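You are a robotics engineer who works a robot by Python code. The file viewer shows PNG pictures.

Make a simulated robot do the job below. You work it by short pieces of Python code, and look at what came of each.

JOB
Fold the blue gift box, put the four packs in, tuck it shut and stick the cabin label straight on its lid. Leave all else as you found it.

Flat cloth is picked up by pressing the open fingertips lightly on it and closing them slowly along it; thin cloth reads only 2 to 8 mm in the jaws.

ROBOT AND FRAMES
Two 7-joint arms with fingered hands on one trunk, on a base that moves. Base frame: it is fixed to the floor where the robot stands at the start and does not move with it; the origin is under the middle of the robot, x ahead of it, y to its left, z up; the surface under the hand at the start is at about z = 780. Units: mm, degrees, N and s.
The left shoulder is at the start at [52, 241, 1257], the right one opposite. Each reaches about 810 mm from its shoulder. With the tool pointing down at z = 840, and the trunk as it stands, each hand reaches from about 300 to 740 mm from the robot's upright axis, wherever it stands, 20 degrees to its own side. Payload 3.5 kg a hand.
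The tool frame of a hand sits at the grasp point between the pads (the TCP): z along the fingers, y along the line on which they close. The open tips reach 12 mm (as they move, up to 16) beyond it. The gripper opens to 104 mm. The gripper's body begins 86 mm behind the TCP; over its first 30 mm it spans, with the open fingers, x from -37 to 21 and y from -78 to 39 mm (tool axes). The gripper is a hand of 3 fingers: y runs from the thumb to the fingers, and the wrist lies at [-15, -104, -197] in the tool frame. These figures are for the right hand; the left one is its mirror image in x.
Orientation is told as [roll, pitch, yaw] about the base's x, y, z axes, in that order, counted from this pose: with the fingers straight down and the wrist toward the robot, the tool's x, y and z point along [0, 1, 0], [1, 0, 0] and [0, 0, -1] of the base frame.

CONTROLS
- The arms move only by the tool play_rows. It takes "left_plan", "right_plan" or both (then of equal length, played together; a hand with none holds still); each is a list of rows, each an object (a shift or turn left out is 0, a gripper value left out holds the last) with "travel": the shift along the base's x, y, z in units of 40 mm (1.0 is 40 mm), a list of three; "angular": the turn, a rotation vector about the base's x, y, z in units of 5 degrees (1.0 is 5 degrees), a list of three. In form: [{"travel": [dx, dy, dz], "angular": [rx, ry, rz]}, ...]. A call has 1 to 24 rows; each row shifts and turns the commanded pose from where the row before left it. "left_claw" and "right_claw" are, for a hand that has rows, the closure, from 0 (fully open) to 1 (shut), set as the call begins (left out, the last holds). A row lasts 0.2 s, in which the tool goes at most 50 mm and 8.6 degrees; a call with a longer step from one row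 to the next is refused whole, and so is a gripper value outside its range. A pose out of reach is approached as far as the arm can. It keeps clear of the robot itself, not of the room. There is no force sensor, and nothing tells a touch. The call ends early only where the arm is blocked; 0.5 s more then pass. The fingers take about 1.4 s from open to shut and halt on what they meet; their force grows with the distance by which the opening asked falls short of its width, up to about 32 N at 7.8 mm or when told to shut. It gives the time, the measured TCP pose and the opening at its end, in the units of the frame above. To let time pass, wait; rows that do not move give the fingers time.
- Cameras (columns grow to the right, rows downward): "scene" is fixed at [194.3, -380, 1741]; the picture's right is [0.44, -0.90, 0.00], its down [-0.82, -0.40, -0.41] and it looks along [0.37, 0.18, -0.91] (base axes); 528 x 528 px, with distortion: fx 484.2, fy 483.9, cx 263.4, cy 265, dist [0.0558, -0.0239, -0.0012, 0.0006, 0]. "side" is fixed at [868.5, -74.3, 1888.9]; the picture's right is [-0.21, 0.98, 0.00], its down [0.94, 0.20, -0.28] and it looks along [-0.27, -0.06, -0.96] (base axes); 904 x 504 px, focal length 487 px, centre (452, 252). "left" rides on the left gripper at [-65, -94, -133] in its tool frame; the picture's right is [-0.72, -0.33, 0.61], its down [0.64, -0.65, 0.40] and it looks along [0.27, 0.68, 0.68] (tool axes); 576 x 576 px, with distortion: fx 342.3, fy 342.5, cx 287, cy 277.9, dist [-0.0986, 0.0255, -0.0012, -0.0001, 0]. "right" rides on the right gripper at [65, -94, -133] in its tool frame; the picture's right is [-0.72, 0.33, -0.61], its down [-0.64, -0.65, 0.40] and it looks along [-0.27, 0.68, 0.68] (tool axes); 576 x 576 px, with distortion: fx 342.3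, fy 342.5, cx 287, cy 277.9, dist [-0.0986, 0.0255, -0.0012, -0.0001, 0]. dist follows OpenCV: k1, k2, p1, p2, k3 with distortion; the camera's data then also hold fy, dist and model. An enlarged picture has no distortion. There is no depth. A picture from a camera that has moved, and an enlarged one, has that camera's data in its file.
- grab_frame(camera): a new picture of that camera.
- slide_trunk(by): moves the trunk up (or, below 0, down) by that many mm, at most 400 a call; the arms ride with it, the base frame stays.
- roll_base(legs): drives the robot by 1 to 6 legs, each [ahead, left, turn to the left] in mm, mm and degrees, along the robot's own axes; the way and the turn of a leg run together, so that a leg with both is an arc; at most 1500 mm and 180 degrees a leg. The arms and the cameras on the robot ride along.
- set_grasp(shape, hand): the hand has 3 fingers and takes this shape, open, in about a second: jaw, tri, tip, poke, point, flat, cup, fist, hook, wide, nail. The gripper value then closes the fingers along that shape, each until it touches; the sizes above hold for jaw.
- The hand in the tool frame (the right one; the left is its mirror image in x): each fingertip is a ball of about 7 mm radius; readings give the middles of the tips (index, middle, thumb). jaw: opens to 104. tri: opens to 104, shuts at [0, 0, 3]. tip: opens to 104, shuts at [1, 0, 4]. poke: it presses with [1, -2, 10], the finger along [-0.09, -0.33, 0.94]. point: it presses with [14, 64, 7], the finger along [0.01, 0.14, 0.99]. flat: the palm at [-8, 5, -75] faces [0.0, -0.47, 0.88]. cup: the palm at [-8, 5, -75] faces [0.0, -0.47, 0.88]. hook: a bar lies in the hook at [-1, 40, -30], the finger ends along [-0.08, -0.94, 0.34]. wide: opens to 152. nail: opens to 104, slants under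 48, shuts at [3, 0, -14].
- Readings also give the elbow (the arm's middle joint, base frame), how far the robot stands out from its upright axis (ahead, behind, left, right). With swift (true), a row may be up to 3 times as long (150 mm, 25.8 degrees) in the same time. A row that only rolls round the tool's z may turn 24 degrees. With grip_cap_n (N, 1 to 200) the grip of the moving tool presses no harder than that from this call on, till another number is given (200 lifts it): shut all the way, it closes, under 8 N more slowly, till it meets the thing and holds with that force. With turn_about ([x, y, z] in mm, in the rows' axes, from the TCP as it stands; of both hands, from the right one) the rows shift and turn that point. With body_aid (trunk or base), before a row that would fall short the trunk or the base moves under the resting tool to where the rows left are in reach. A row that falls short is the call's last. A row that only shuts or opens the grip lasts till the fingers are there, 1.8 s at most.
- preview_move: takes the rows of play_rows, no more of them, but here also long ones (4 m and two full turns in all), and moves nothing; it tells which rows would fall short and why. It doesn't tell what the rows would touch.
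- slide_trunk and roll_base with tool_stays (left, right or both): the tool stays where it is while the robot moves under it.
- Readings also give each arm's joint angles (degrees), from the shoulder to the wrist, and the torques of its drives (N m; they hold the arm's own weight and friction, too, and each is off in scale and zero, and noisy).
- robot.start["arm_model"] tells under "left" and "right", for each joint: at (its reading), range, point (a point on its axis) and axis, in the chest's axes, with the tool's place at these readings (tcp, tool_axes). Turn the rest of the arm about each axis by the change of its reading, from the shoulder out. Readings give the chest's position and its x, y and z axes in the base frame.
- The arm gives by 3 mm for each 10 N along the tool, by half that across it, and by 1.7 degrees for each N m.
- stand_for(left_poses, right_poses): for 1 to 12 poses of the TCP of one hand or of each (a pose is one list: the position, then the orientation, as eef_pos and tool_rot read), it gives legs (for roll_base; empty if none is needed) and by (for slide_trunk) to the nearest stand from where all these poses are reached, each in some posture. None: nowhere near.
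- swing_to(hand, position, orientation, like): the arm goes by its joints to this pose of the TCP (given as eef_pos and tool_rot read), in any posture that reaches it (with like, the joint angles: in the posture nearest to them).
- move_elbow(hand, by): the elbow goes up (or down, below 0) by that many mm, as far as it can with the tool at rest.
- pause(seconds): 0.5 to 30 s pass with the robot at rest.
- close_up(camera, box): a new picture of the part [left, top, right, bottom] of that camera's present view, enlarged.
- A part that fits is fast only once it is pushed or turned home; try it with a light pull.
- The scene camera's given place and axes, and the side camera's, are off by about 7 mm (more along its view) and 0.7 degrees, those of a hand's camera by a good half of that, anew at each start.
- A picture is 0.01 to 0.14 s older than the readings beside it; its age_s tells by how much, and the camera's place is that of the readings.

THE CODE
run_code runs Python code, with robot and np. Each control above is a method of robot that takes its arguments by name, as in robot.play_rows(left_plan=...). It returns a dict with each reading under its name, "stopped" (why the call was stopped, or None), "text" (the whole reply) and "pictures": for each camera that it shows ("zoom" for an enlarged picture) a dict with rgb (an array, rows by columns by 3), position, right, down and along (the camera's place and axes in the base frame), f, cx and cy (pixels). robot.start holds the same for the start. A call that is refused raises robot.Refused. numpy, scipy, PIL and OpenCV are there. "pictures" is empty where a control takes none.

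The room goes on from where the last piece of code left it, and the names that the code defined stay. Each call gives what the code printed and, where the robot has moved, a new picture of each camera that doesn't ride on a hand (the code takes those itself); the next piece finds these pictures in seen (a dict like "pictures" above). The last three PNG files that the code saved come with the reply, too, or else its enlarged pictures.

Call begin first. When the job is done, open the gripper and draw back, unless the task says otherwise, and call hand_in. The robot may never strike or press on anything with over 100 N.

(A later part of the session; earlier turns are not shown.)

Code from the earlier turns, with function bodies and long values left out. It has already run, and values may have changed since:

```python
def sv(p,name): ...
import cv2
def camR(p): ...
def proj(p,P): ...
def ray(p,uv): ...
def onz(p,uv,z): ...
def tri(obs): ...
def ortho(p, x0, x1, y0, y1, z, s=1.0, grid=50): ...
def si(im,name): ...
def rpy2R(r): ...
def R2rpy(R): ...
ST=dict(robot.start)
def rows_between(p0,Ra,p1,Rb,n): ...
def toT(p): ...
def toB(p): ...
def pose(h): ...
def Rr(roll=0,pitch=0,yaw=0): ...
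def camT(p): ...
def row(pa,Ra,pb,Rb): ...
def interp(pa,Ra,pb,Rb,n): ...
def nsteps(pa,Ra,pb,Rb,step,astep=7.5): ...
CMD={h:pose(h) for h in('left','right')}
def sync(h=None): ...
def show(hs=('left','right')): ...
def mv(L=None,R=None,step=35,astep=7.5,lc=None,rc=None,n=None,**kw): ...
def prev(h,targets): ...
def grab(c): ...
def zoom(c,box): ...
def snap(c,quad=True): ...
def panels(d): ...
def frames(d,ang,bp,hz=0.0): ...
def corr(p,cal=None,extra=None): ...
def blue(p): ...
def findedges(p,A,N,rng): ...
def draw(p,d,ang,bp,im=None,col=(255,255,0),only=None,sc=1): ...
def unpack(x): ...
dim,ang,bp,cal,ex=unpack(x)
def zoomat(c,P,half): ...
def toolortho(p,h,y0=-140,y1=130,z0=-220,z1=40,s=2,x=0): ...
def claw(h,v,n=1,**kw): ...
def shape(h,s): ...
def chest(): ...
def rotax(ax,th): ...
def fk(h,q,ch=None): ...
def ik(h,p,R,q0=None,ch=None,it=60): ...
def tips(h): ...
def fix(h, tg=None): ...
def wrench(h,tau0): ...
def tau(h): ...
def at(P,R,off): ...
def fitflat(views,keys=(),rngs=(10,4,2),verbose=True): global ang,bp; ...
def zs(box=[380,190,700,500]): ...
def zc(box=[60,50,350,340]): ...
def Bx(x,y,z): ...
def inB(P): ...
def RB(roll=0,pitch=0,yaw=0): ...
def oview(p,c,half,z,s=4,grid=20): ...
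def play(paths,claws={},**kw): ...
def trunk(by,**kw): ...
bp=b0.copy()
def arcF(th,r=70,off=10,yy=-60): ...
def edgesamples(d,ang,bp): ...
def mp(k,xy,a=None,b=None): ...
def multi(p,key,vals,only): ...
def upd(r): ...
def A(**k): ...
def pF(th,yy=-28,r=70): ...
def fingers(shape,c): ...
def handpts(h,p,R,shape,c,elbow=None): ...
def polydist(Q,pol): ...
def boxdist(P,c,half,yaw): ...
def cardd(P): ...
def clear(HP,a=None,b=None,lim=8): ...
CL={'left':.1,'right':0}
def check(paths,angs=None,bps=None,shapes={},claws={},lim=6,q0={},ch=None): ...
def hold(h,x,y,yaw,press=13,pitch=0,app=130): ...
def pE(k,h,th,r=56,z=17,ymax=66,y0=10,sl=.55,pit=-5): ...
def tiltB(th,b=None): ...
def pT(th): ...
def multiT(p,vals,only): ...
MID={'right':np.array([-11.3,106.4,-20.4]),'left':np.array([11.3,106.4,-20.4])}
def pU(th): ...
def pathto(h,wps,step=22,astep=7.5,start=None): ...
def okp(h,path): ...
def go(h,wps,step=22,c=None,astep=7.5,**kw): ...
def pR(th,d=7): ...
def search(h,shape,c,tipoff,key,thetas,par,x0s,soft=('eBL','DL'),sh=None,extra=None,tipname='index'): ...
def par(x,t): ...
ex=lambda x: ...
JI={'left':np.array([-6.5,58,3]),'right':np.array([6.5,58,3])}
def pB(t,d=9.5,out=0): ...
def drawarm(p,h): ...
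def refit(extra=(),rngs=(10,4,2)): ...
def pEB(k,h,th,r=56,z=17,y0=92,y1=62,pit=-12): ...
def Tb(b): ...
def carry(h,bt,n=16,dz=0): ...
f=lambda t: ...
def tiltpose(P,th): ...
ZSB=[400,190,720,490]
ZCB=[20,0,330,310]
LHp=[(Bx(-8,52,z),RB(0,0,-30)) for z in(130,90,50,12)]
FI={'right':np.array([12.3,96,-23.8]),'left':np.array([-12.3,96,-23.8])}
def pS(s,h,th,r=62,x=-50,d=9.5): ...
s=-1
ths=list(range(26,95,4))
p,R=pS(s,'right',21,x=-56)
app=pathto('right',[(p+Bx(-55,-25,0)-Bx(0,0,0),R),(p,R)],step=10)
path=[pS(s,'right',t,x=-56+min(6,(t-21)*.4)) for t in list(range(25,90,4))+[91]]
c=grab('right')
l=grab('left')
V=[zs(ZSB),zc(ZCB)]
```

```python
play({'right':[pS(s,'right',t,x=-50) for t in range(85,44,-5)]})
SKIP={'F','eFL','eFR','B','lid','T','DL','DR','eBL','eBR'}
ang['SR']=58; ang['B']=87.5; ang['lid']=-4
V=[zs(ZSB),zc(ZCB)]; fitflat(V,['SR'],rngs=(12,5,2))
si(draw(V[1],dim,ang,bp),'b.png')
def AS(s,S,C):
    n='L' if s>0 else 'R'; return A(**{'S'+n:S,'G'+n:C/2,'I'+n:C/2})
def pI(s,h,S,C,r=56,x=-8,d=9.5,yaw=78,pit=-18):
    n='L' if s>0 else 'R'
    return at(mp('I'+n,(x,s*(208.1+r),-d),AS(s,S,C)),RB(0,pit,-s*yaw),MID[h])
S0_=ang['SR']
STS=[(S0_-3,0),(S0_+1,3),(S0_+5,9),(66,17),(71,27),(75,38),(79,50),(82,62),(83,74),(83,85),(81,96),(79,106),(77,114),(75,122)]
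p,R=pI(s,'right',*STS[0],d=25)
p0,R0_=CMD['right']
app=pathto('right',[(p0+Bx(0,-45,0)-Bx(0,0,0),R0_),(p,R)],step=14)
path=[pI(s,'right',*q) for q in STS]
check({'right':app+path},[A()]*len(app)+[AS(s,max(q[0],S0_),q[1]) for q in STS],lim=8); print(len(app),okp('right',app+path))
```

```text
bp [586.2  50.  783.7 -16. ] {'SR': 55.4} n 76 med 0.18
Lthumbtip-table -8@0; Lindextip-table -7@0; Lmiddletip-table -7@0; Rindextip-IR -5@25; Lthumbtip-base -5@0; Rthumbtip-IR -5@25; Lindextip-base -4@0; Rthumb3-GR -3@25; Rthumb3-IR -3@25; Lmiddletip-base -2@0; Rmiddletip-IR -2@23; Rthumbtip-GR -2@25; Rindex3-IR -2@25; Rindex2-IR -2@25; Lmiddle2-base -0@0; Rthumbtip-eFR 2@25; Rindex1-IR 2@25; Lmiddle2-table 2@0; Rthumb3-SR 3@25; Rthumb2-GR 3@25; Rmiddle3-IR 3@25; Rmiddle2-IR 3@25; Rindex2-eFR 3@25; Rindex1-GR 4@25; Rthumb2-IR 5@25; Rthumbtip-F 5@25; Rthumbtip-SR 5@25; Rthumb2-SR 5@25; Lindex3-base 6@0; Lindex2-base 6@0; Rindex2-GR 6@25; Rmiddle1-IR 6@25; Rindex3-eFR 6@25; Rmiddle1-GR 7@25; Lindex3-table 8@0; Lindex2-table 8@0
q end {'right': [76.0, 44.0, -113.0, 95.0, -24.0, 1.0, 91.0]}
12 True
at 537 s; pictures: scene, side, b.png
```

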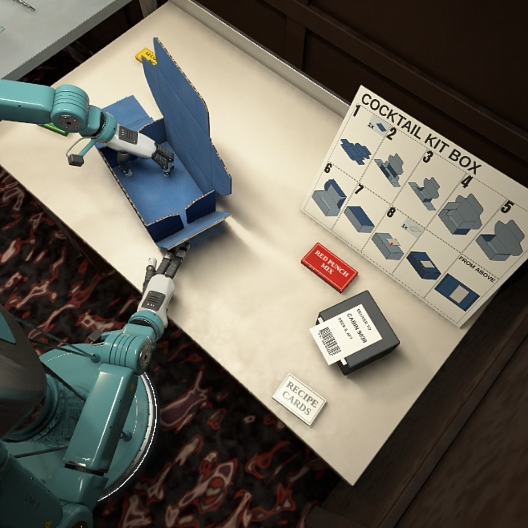

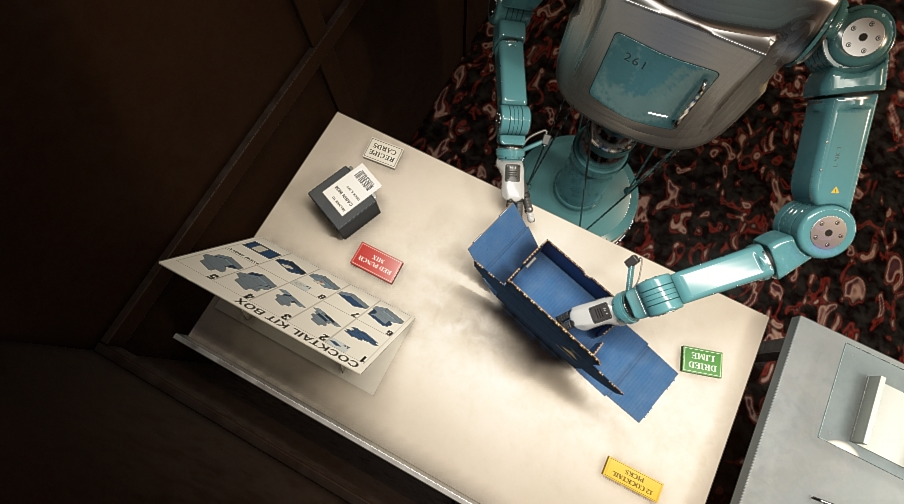

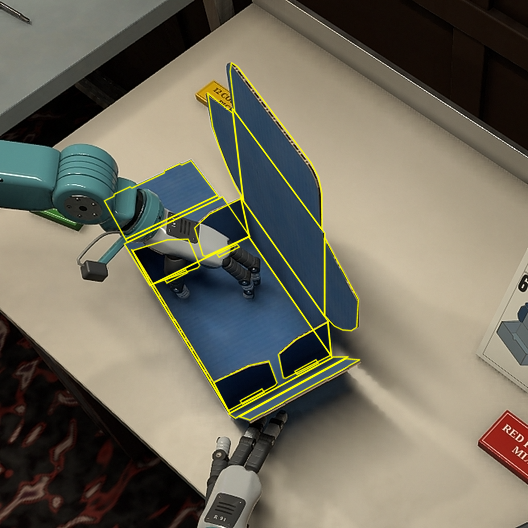

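```python
def pI2(s,h,S,C,**k): return pI(s,h,S,C,pit=-18+24*np.clip((S+C-120)/75,0,1),**k)
path=[pI2(s,'right',*q) for q in STS]
check({'right':app+path},[A()]*len(app)+[AS(s,max(q[0],S0_),q[1]) for q in STS],lim=5)
if okp('right',app+path):
    play({'right':app}); play({'right':pathto('right',path[:7],step=14)})
    q=STS[6]; b=zoomat('scene',Bx(0,-110,90),130); c=grab('right')
    si(np.hstack([cv2.resize(draw(b,dim,AS(s,*q),bp,only=['SR','IR','GR']),(576,576)),draw(c,dim,AS(s,*q),bp,only=['SR','IR','GR'])]),'a.png')
    play({'right':pathto('right',path[7:11],step=10)})
    q=STS[10]; b=zoomat('scene',Bx(0,-110,90),130); c=grab('right'); l=grab('left')
    si(np.hstack([cv2.resize(draw(b,dim,AS(s,*q),bp,only=['SR','IR','GR']),(576,576)),draw(c,dim,AS(s,*q),bp,only=['SR','IR','GR']),draw(l,dim,AS(s,*q),bp,only=['SR','IR','GR'])]),'b.png')
```

```text
Lthumbtip-table -8@0; Lindextip-table -7@0; Lmiddletip-table -7@0; Lthumbtip-base -5@0; Lindextip-base -4@0; Lmiddletip-base -2@0; Rmiddletip-IR -2@25; Rindextip-IR -0@25; Lmiddle2-base -0@0; Lmiddle2-table 2@0
IK bad {'right': [(22, 12, 1), (23, 35, 4), (24, 54, 6), (25, 66, 7)]}
q end {'right': [115.0, 18.0, -147.0, 101.0, 48.0, -1.0, 59.0]}
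at 545 s; pictures: scene, side, a.png, b.png
```

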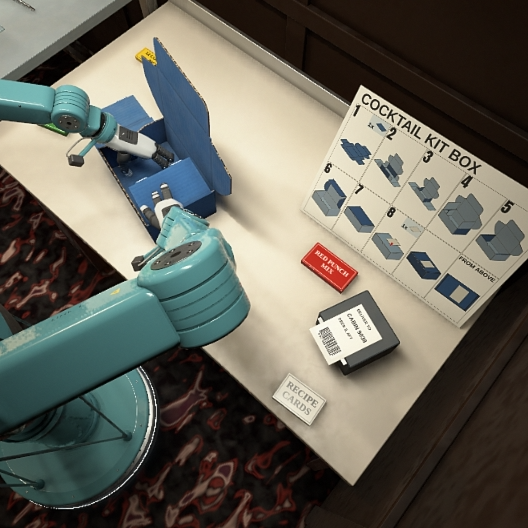

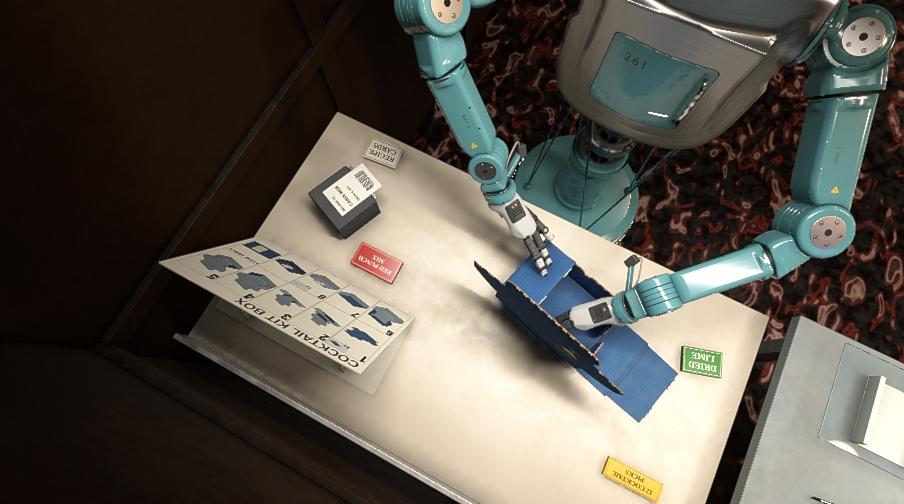

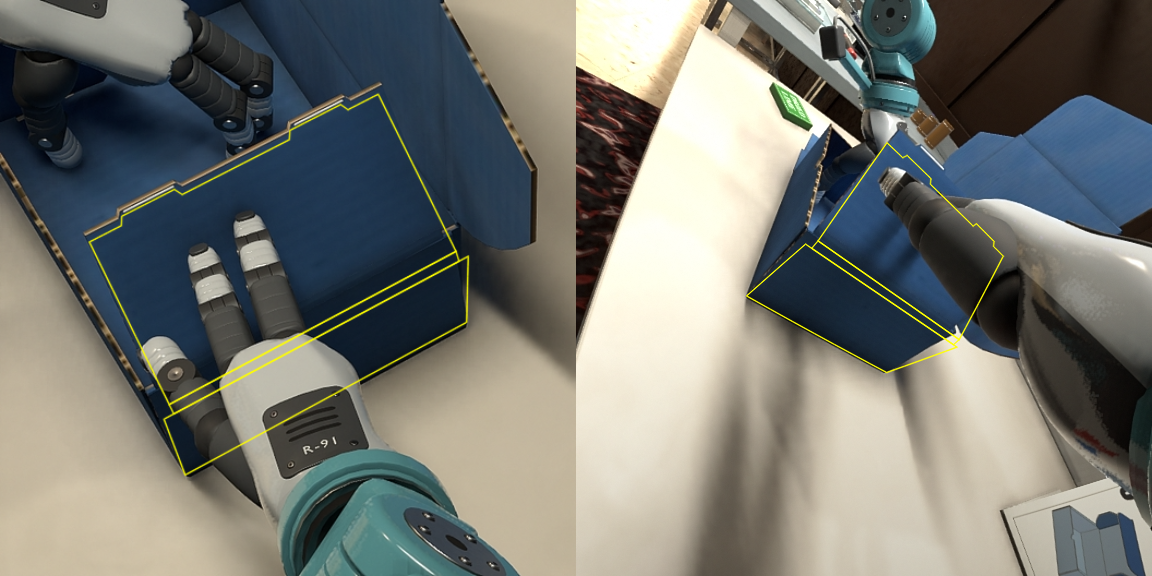

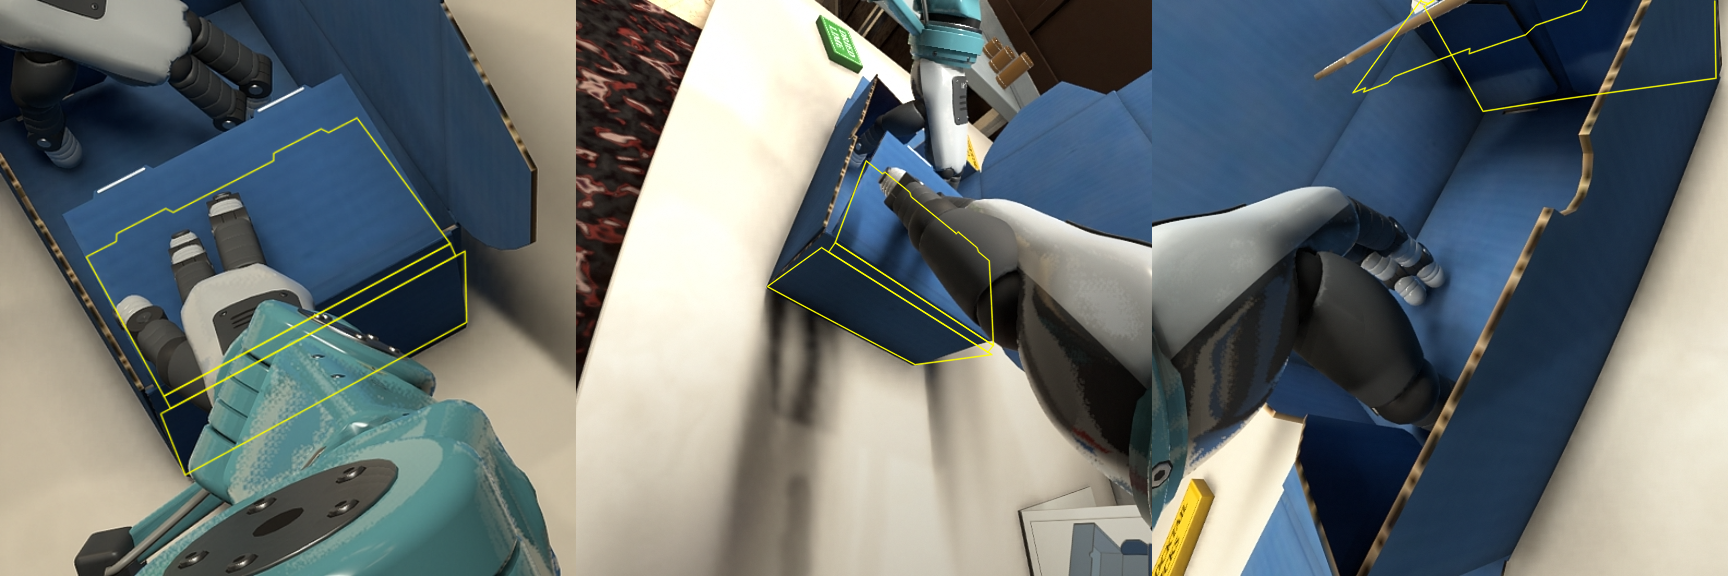

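```python
show(['right']); print(inB(tips('right')).round(1))
def pI3(s,h,S,C,r=52,**k): return pI(s,h,S,C,r=r,pit=min(16,-18+24*max(0,(S+C-120)/75)),**k)
STS2=[(88,92),(88,100),(88,108),(87,116),(86,124),(85,132)]
path=[pI3(s,'right',*q) for q in STS2]
check({'right':path},[AS(s,*q) for q in STS2],lim=6)
if okp('right',path):
    play({'right':pathto('right',path,step=8)})
    q=STS2[-1]; b=zoomat('side',Bx(0,-110,60),130); c=grab('right'); l=grab('left')
    si(np.hstack([draw(c,dim,AS(s,*q),bp,only=['SR','IR','GR']),draw(l,dim,AS(s,*q),bp,only=['SR','IR','GR'])]),'a.png'); si(draw(b,dim,AS(s,*q),bp,only=['SR','IR','GR']),'b.png'); show(['right'])
```

```text
right p [ 497.3 -106.1  866.2] rpy [ 0.  -0.2 61.4] err [-1.6 -0.9  2.1] open 0.0 q [110.4, 27.5, -144.6, 103.3, 50.8, -5.5, 48.1] el [ 368. -364. 1272.]
[[ -33.   -78.4  107.3]
 [  -8.9  -71.1  109.2]
 [ -69.4 -110.8  129.9]]
Lthumbtip-table -8@0; Lindextip-table -7@0; Lmiddletip-table -7@0; Lthumbtip-base -5@0; Lindextip-base -4@0; Lmiddletip-base -2@0; Rmiddletip-IR -2@5; Rindextip-IR -2@5; Lmiddle2-base -0@0; Lmiddle2-table 2@0; Lindex3-base 6@0; Lindex2-base 6@0
q end {'right': [72.0, 36.0, -88.0, 96.0, 69.0, -57.0, -0.0]}
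right p [ 495.1 -106.7  852.2] rpy [ 0.  12.9 61.4] err [-2.7  0.8  1.2] open 0.0 q [109.0, 20.3, -142.0, 96.7, 94.7, -18.4, 9.7] el [ 381. -326. 1271.]
at 546 s; pictures: scene, side, a.png, b.png
```

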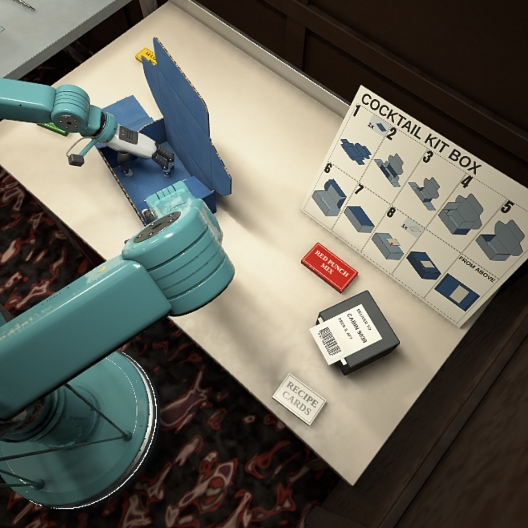

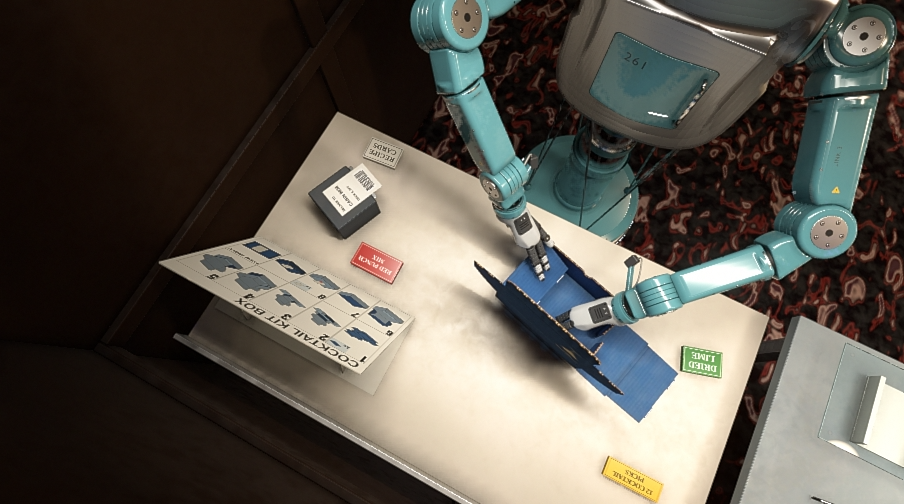

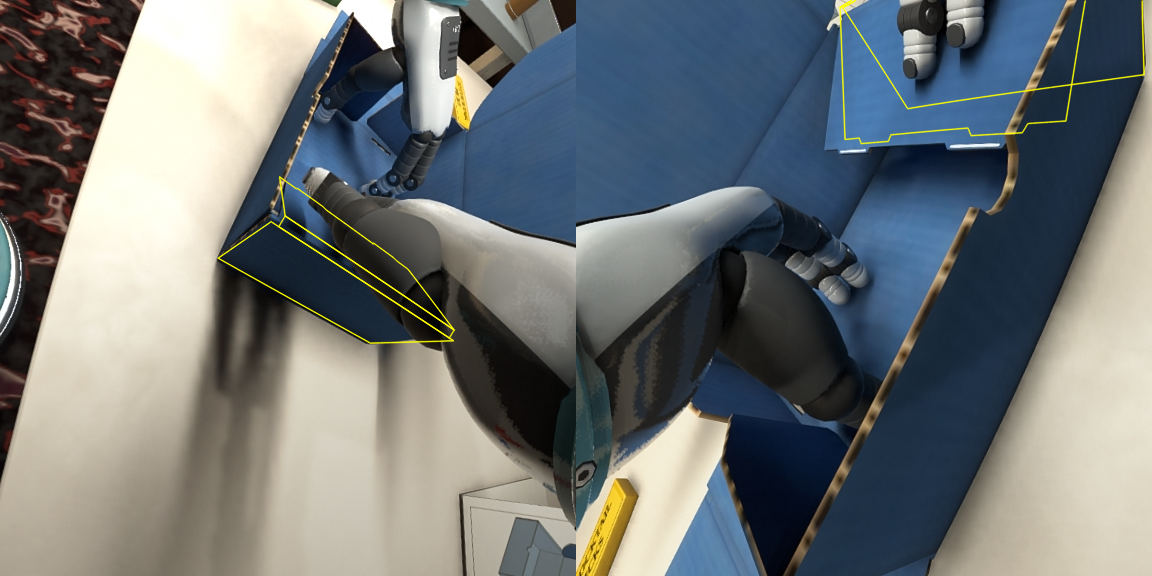

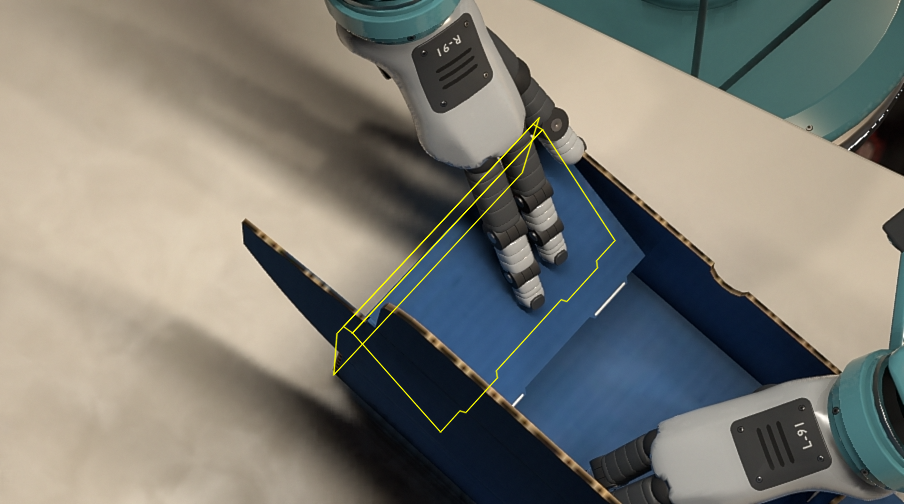

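```python
import inspect
show()
print(bp, ang)
```

```text
left p [593.8 101.1 794.3] rpy [  0.3  -0.6 -46.1] err [ 1.4 -1.3 13.6] open 73.0 q [63.1, 28.1, -81.8, 72.2, 64.6, -36.4, -0.8] el [ 330.  360. 1081.]
right p [ 495.1 -106.7  852.2] rpy [ 0.  12.9 61.4] err [-2.7  0.8  1.2] open 0.0 q [109.0, 20.3, -142.0, 96.7, 94.7, -18.4, 9.7] el [ 381. -326. 1271.]
[586.21007205  49.99332152 783.7        -15.99577255] {'F': 88.5, 'B': 87.5, 'lid': -4, 'T': np.float64(-0.06777883937872141), 'eFL': 99, 'eFR': 89, 'eBL': 90, 'eBR': 90, 'SL': np.float64(0.17332285977893155), 'SR': np.float64(55.36489232473253), 'GL': 0.0, 'GR': 0.0, 'IL': np.float64(-0.44417988839919675), 'IR': 0, 'DL': np.float64(-0.010253441403557367), 'DR': np.float64(-0.10253123469189826)}
at 546 s; pictures: none, as the robot has not moved
```

```python
print(ZSB,ZCB,SKIP,JI,FI,MID,CL)
p1=zs(ZSB); p2=zc(ZCB); p3=grab('right')
sv(p1,'a.png'); sv(p2,'b.png'); sv(p3,'c.png')
```

```text
[400, 190, 720, 490] [20, 0, 330, 310] {'B', 'DL', 'lid', 'DR', 'T', 'eBL', 'eBR', 'F', 'eFR', 'eFL'} {'left': array([-6.5, 58. ,  3. ]), 'right': array([ 6.5, 58. ,  3. ])} {'right': array([ 12.3,  96. , -23.8]), 'left': array([-12.3,  96. , -23.8])} {'right': array([-11.3, 106.4, -20.4]), 'left': array([ 11.3, 106.4, -20.4])} {'left': 0.3, 'right': 0}
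at 546 s; pictures: a.png, b.png, c.png
```

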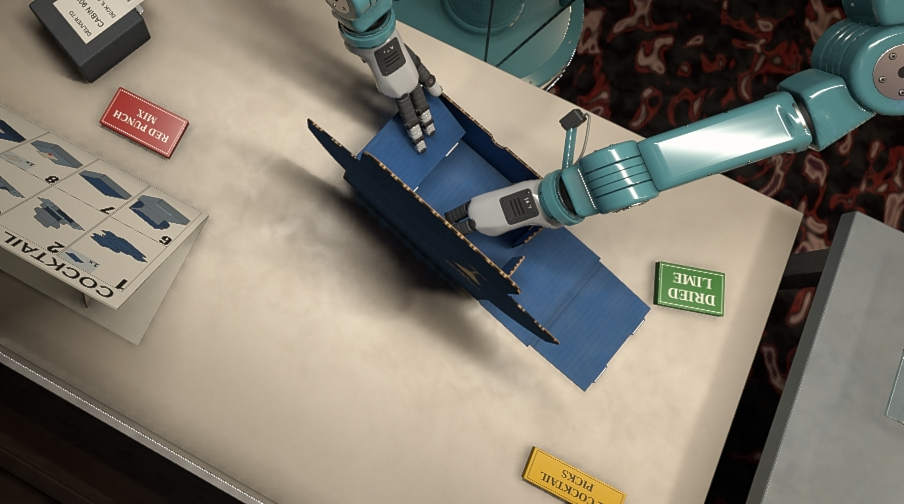

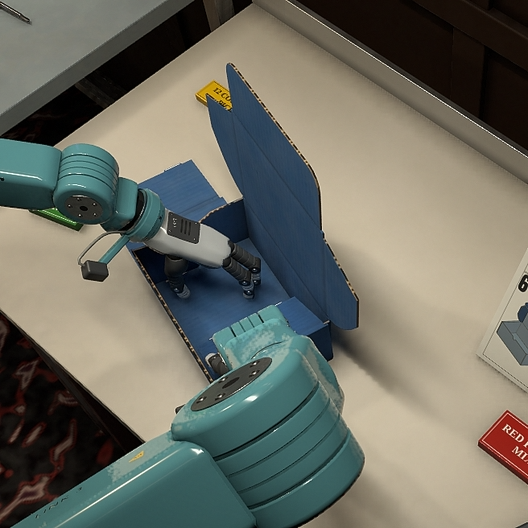

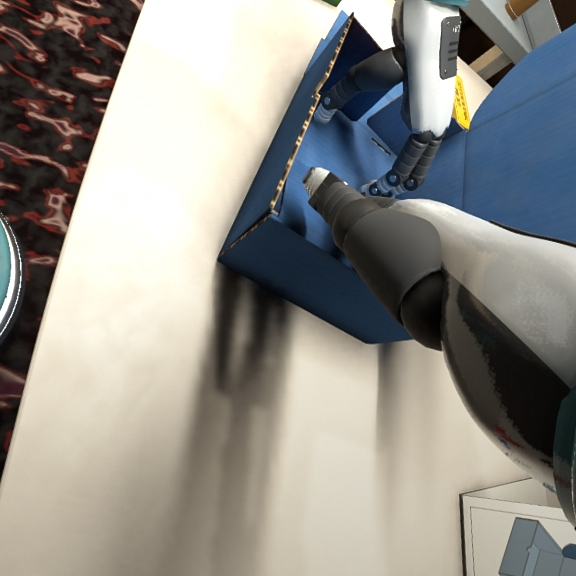

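```python
print(inB(pose('right')[0]).round(1), [inB(t).round(1).tolist() for t in tips('right')], ST['right_fingertips'])
print([inB(t).round(1).tolist() for t in tips('left')])
print(dim)
im=None
for S,C,c in[(90,120,(255,0,0)),(90,130,(255,255,0))]:
    im=draw(p1,dim,AS(-1,S,C),bp,im,c,['SR','IR','GR'])
si(cv2.resize(im[40:260,300:560],None,fx=4,fy=4,interpolation=cv2.INTER_CUBIC),'a.png')
```

```text
[ -44.4 -175.7   68.5] [[-34.2, -75.9, 69.9], [-11.2, -70.2, 65.7], [-69.3, -102.9, 101.9]] [[11.8, 96.8, -23.6], [-9.4, 108.1, -21.9], [40.2, 56.5, -47.2]]
[[27.0, 24.5, 6.8], [36.8, 38.5, 7.8], [-45.7, 73.4, 6.8]]
{'a': np.float64(76.44018295550907), 'b': np.float64(117.74239327273966), 'H': np.float64(82.72613213535753), 'be': 115.3, 'E': np.float64(71.59620825618062), 'Hs': np.float64(83.94233235438337), 'g': 6.5, 'Hi': np.float64(80.43856445678045), 'Ld': np.float64(149.8521510665727), 'bl': 107.5, 'Du': np.float64(72.81623064825196), 'Tk': np.float64(76.4720207215723), 'bt': np.float64(101.60488230186955), 's0': np.float64(108.94221942564988), 's1': np.float64(114.74426238173108), 'sx0': np.float64(24.504367845725334), 'sx1': np.float64(56.543197600349814), 'aw': 78.0, 'ai': np.float64(73.11520519212701), 'ai2': np.float64(70.10794586762543)}
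at 546 s; pictures: a.png
```

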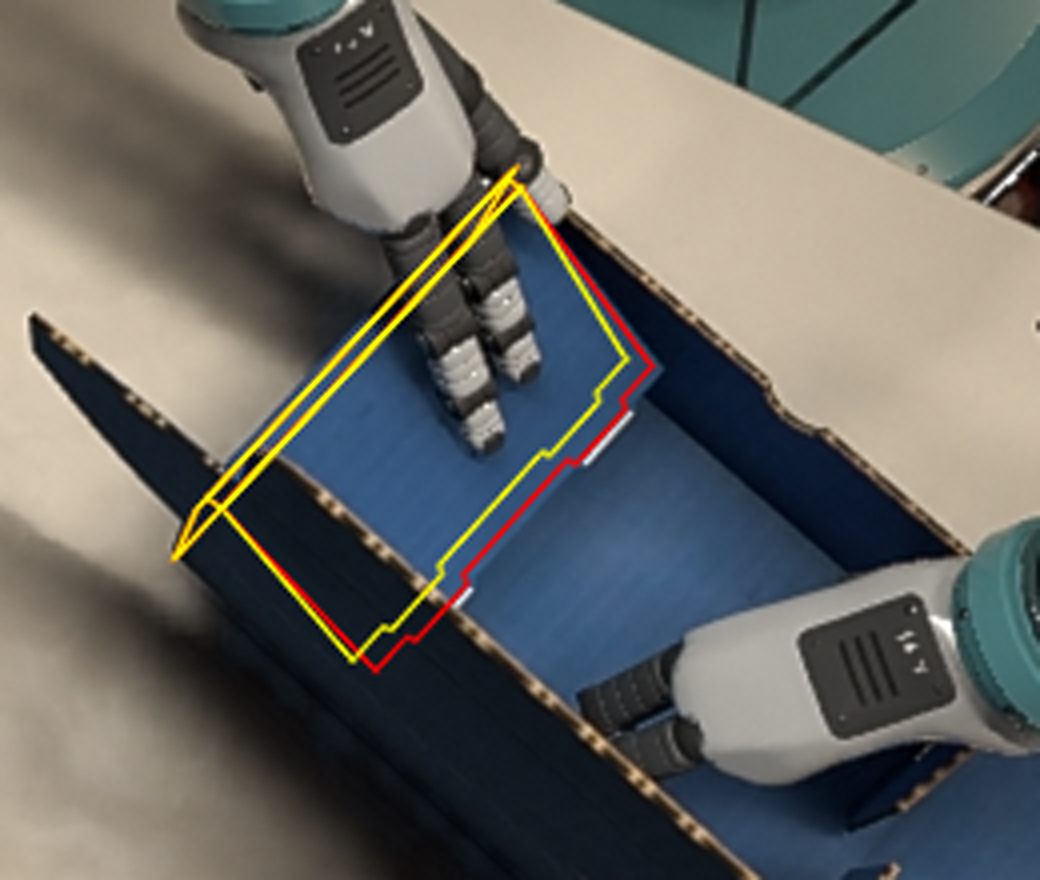

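```python
p4=grab('left')
ims=[]
for p in (p2,p3,p4):
    im=None
    for S,C,c in[(90,117,(255,0,0)),(90,128,(255,255,0))]:
        im=draw(p,dim,AS(-1,S,C),bp,im,c,['SR','IR','GR','F','_slots'])
    ims.append(cv2.resize(im,None,fx=1.7,fy=1.7,interpolation=cv2.INTER_CUBIC))
si(ims[0],'a.png');si(ims[1],'b.png');si(ims[2],'c.png')
```

```text
at 546 s; pictures: a.png, b.png, c.png
```

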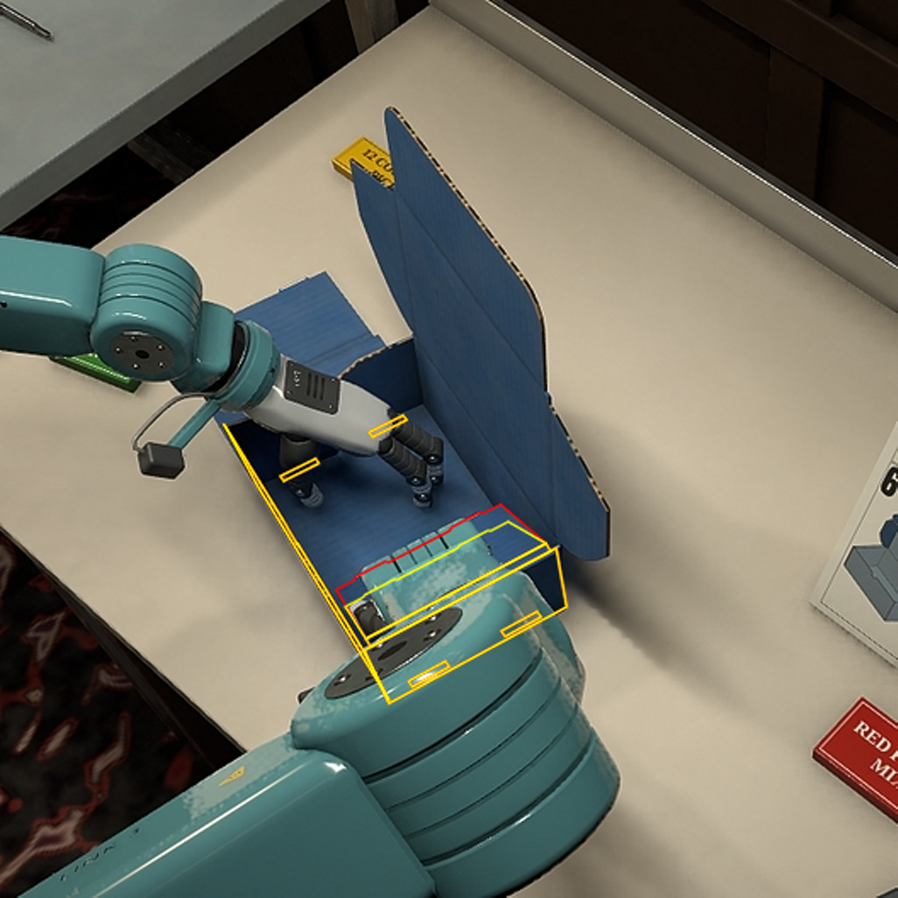

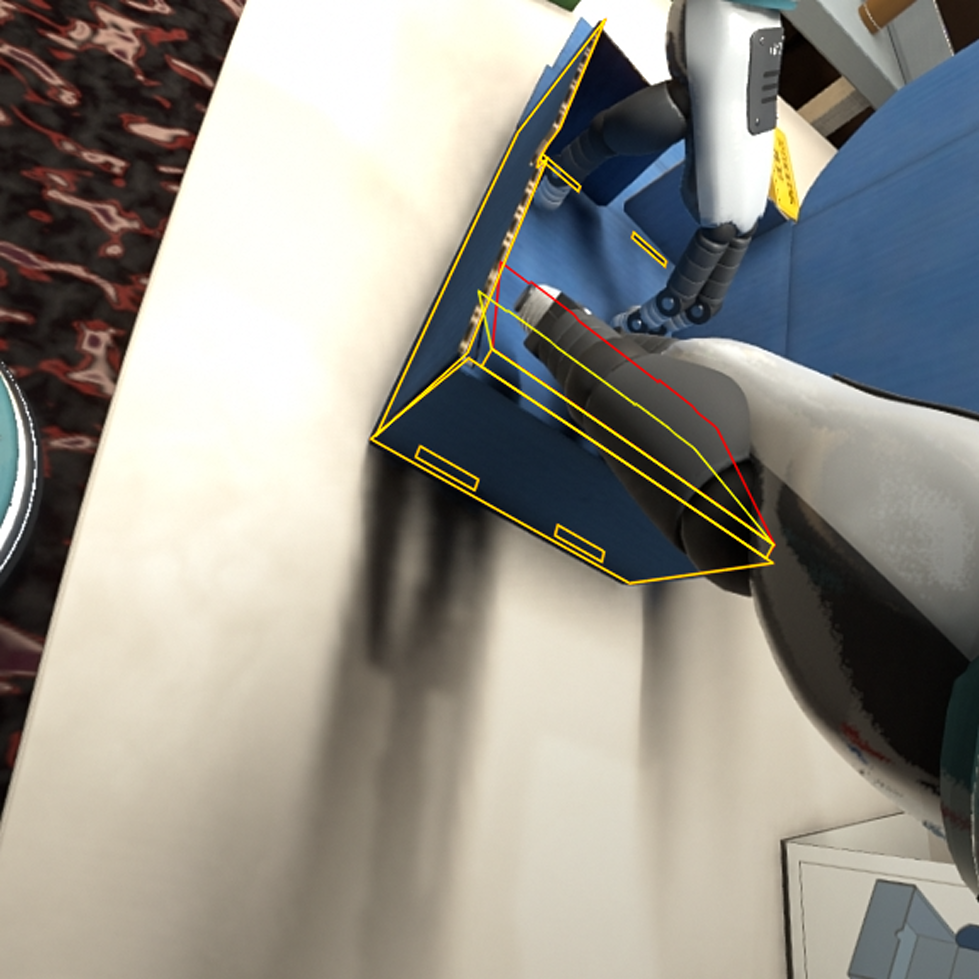

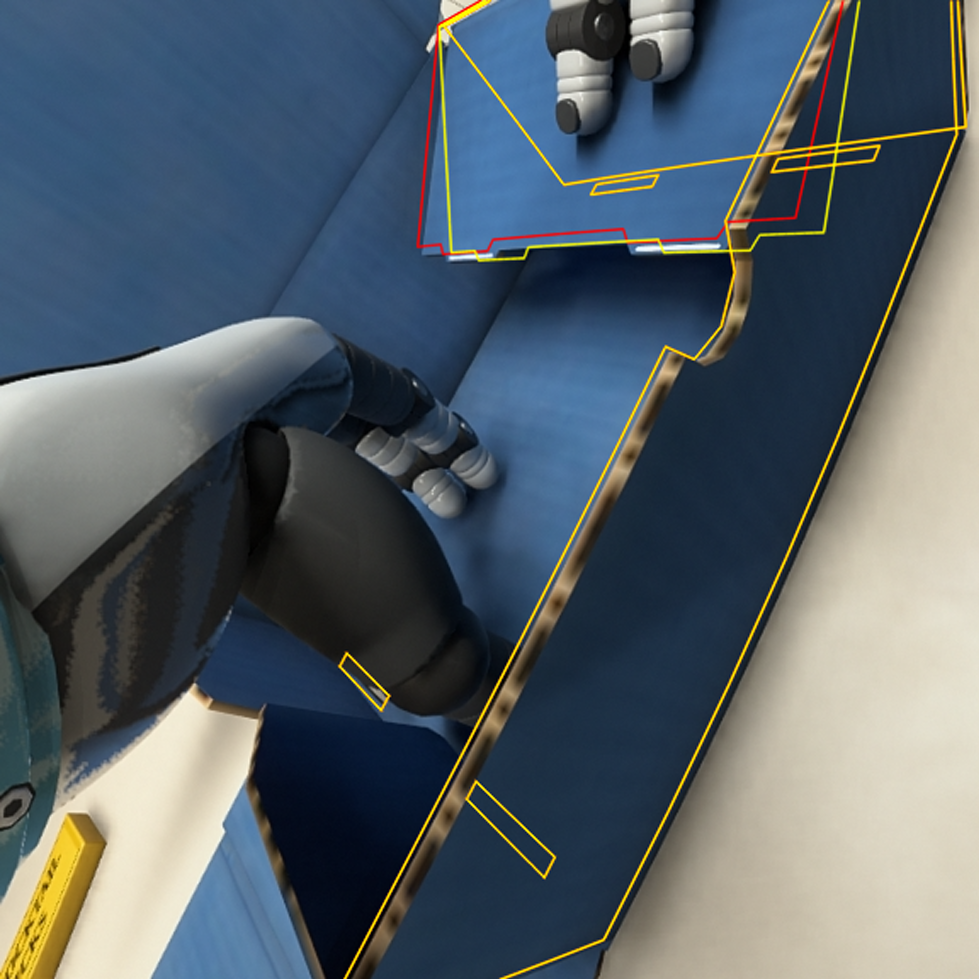

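```python
def tipB(h): return [inB(t).round(1).tolist() for t in tips(h)]
ang.update(SR=90,GR=70,IR=50)
R1=RB(0,10,86)
tgt=at(Bx(6,-52,60),R1,[-9.4,108.1,-21.9])
path=pathto('right',[tgt],step=8,astep=3)
check({'right':path})
go('right',[tgt],step=8,astep=3)
print(tipB('right'))
shape('right','wide'); print(ST['right_fingertips'],tipB('right'), ST['right_opening'] if 'right_opening' in ST else '')
p1=zs(ZSB); p4=grab('left'); p3=grab('right'); sv(p1,'a.png'); sv(p4,'b.png'); sv(p3,'c.png')
```

```text
Lthumbtip-table -8@0; Lindextip-table -7@0; Lmiddletip-table -7@0; Rindextip-IR -7@1; Rmiddletip-IR -7@2; Lthumbtip-base -5@0; Lindextip-base -4@0; Lmiddletip-base -2@0; Rmiddle3-IR -1@0; Rmiddle2-IR -1@0; Lmiddle2-base -0@0; Rindex3-IR 0@0; Rindex2-IR 0@0; Lmiddle2-table 2@0; Rthumbtip-IR 5@4; Lindex3-base 6@0; Lindex2-base 6@0
q end {'right': [72.0, 32.0, -87.0, 84.0, 79.0, -53.0, -20.0]}
[[-17.2, -63.0, 65.5], [6.1, -59.6, 58.7], [-48.2, -96.3, 95.7]]
[[5.9, 84.7, -16.0], [-10.4, 89.4, -15.4], [11.9, -74.0, -7.7]] [[-11.3, -74.9, 59.9], [5.3, -71.6, 58.5], [-28.8, -231.8, 79.5]] 127.8
at 549 s; pictures: scene, side, a.png, b.png, c.png
```

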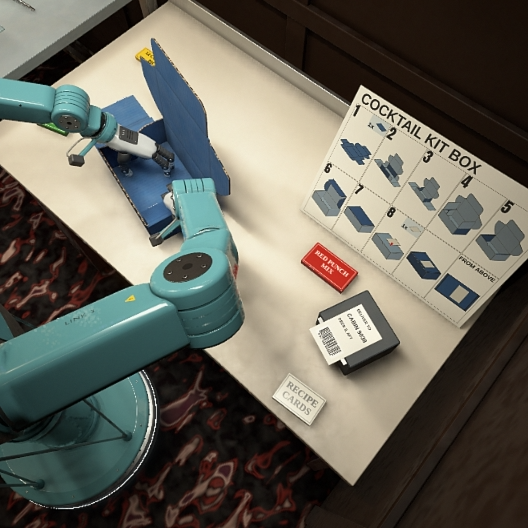

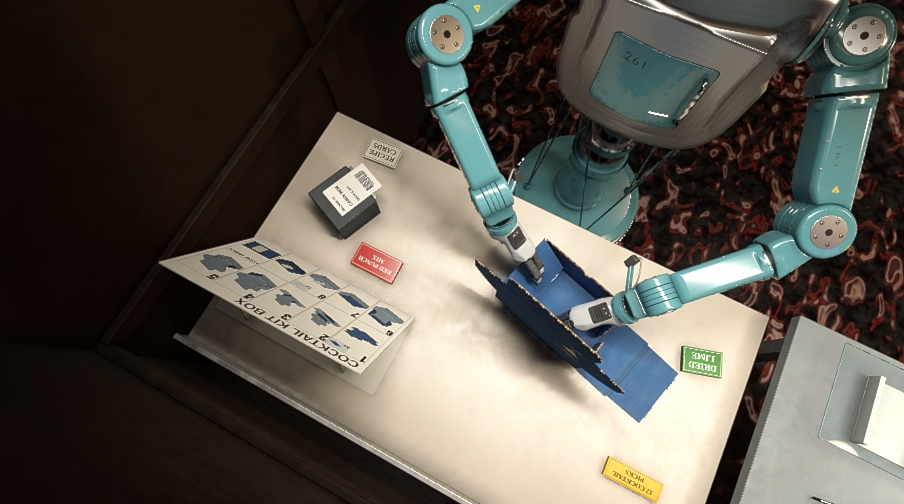

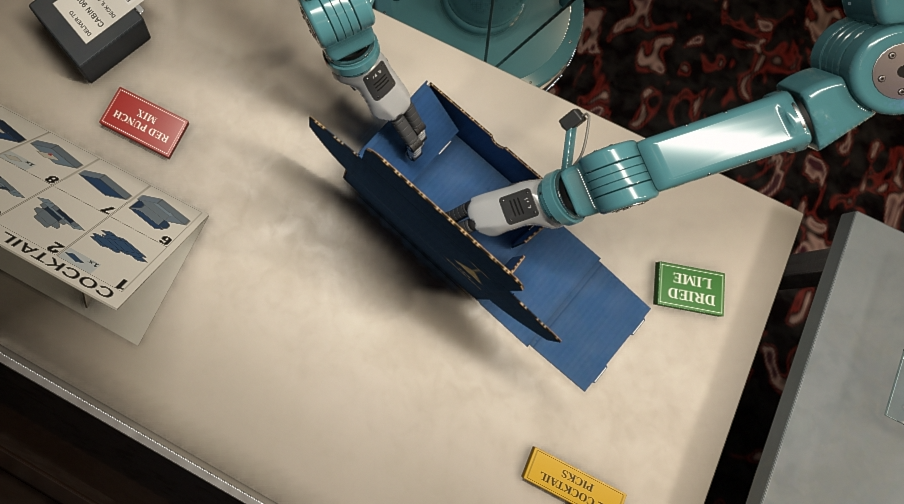

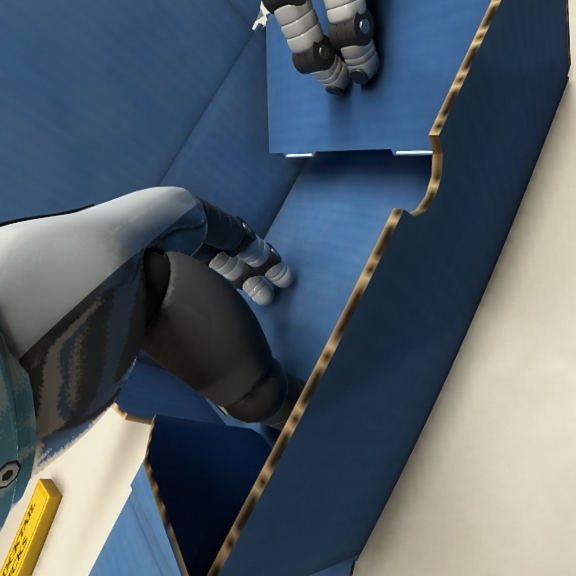

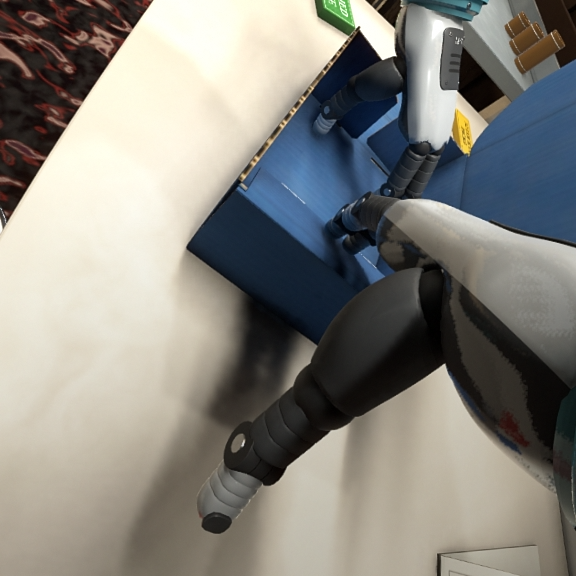

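```python
def pw(s,h,phi,r,D,pit=0,yaw=90,x=0,d=9.5):
    f=np.radians(phi); y=s*(111.2-r*np.cos(f)-d*np.sin(f)); z=83.9-r*np.sin(f)+d*np.cos(f)
    yt=D/2; zt=np.interp(yt,[7,22,59,73,87],[4,4,3.5,-4,-15.5])
    return at(Bx(x,y,z),RB(0,pit,-s*yaw),[-2.4 if h=='right' else 2.4,yt,zt])
def cw(D): return float(np.clip(1-(D-15)/152,0,1))
seq=[(42,46,152,9,87),(44,48,137,8,88),(46,50,122,7,89),(48,52,107,5,90),(50,54,92,3,90),(52,55,77,1,90),(54,55,66,0,90)]
path=[pw(-1,'right',*a) for a in seq]
print(okp('right',path))
for a,P in zip(seq,path):
    mv(R=P,rc=cw(a[2]),step=12,astep=4); print(a,ST['right_fingertips'],tipB('right'))
p1=zs(ZSB); p4=grab('left'); p3=grab('right'); sv(p1,'a.png'); sv(p4,'b.png'); sv(p3,'c.png')
```

```text
True
(42, 46, 152, 9, 87) [[6.5, 83.4, -15.2], [-10.9, 82.4, -13.4], [-0.4, -78.0, -8.7]] [[-8.8, -62.9, 67.1], [8.5, -65.3, 65.5], [-11.7, -223.3, 87.0]]
(44, 48, 137, 8, 88) [[4.6, 59.2, -3.0], [-10.4, 65.7, -6.6], [1.9, -35.4, 5.1]] [[-8.0, -77.3, 63.4], [7.3, -71.0, 66.1], [-9.6, -172.1, 68.9]]
(46, 50, 122, 7, 89) [[6.3, 57.1, 2.9], [-11.4, 59.7, 3.2], [0.1, -60.6, 0.1]] [[-8.4, -75.1, 58.4], [9.3, -72.9, 57.9], [-4.9, -191.6, 75.8]]
(48, 52, 107, 5, 90) [[6.3, 56.8, 2.9], [-11.3, 59.9, 3.4], [-0.2, -54.1, 2.7]] [[-10.1, -67.8, 53.6], [7.5, -64.9, 53.0], [-4.4, -178.3, 63.9]]
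(50, 54, 92, 3, 90) [[6.4, 51.9, 6.0], [-10.9, 52.9, 4.1], [0.2, -44.6, 4.1]] [[-9.3, -63.2, 48.9], [8.1, -62.2, 50.8], [-3.9, -159.4, 56.7]]
(52, 55, 77, 1, 90) [[6.1, 50.6, 4.6], [-11.0, 52.4, 3.9], [-0.2, -44.0, 4.1]] [[-9.4, -58.3, 46.6], [7.7, -56.6, 47.2], [-3.9, -152.9, 49.2]]
(54, 55, 66, 0, 90) [[6.2, 48.6, 4.1], [-11.3, 49.6, 4.4], [-0.4, -42.6, 4.2]] [[-9.7, -56.0, 45.5], [7.8, -55.2, 45.2], [-3.9, -147.3, 46.3]]
at 555 s; pictures: scene, side, a.png, b.png, c.png
```

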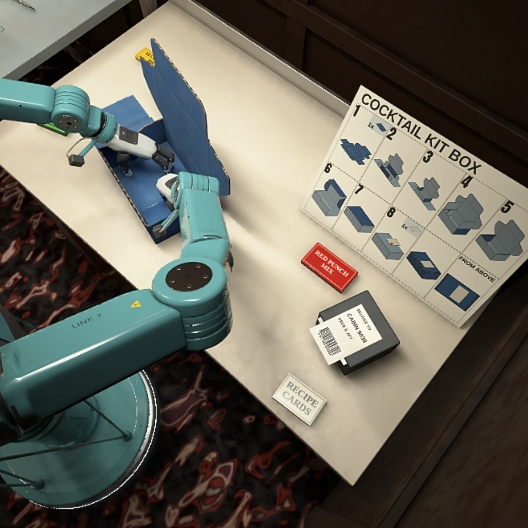

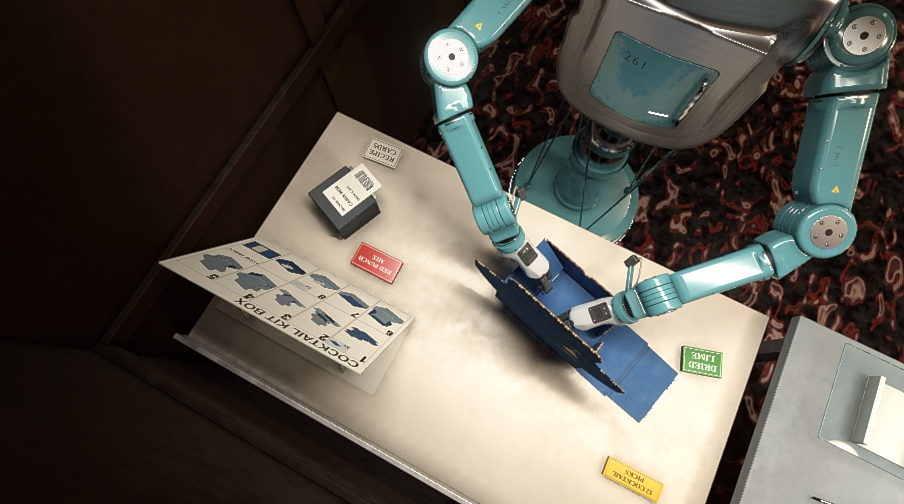

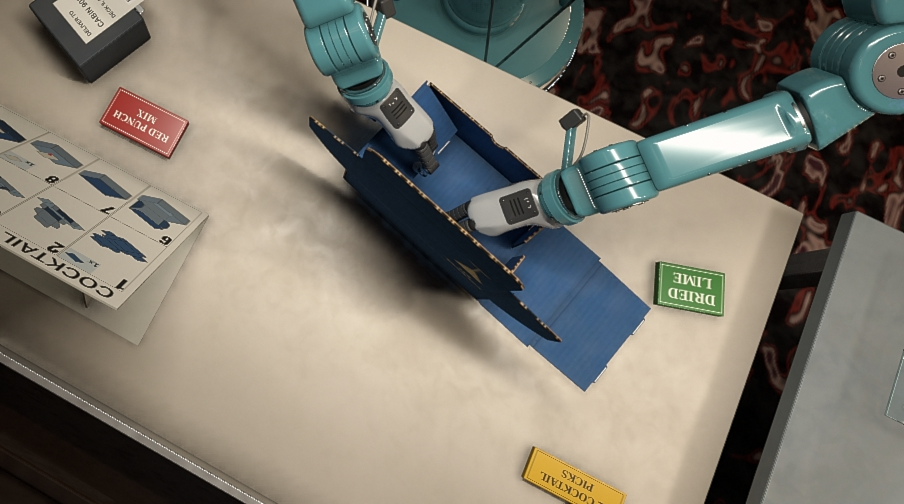

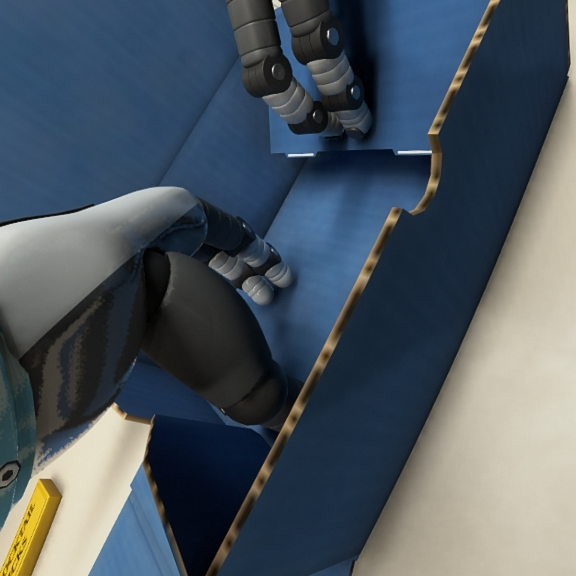

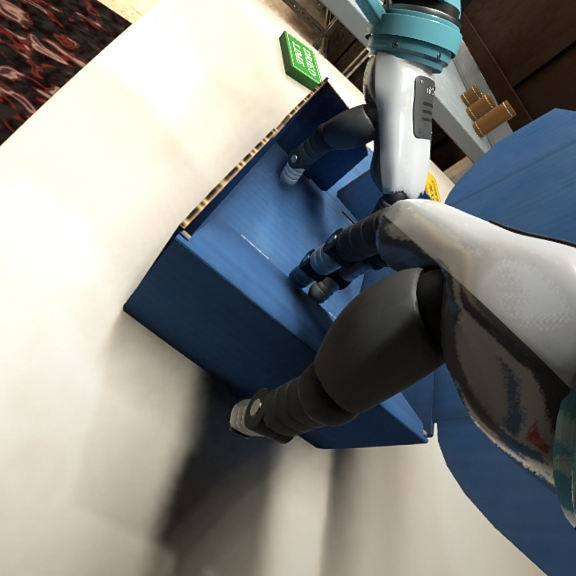

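```python
print(cw(66), ST['right_opening'])
claw('right',cw(66),n=3); print(ST['right_fingertips'],tipB('right'),ST['right_opening'])
print(ST['text'][:1500])
```

```text
0.6644736842105263 86.2
[[6.4, 30.8, 2.6], [-10.9, 32.4, 3.9], [-0.1, -33.1, 3.2]] [[-10.1, -73.5, 47.1], [7.2, -72.0, 45.8], [-4.1, -137.4, 47.1]] 50.2
time_s: 558.1
left_eef_pos: [657.9, 160.7, 794.7]
left_tool_rot: [0.1, -0.5, -61.1]
left_opening: 72.1
left_shape: jaw
left_fingertips: [[-6.2, 42.6, 4.2], [11.1, 44.6, 4.4], [-0.3, -44.8, 3.3]]
left_joint angles: [63.2, 28.0, -81.9, 72.1, 64.7, -36.7, -0.7]
left_joint torques: [4.19, 0.18, -0.58, -0.02, -0.19, -0.94, -0.04]
left_elbow: [471.1, 478.3, 1075.7]
right_eef_pos: [581.0, 26.6, 833.7]
right_tool_rot: [-0.1, 0.5, 58.6]
right_opening: 50.2
right_shape: wide
right_fingertips: [[6.4, 30.8, 2.6], [-10.9, 32.4, 3.9], [-0.1, -33.1, 3.2]]
right_joint angles: [85.4, 23.2, -112.3, 74.7, 110.5, -29.0, -36.7]
right_joint torques: [13.92, 0.81, 4.2, -0.67, -0.09, -0.17, 0.09]
right_elbow: [333.4, -203.0, 1160.9]
right joints allow a turn about the tool's z of: [0.0, -50.0]
trunk travel left (down, up): [-322.0, 432.0]
robot x, y, heading: [92.1, 208.6, -14.9]
stands out: [624.0, 240.0, 427.0, 411.0]
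chest position: [127.6, 199.5, 1230.1]
chest axes: [[0.9606, -0.2565, -0.107], [0.258, 0.9661, -0.0001], [0.1034, -0.0276, 0.9943]]
at 558 s; pictures: scene, side
```

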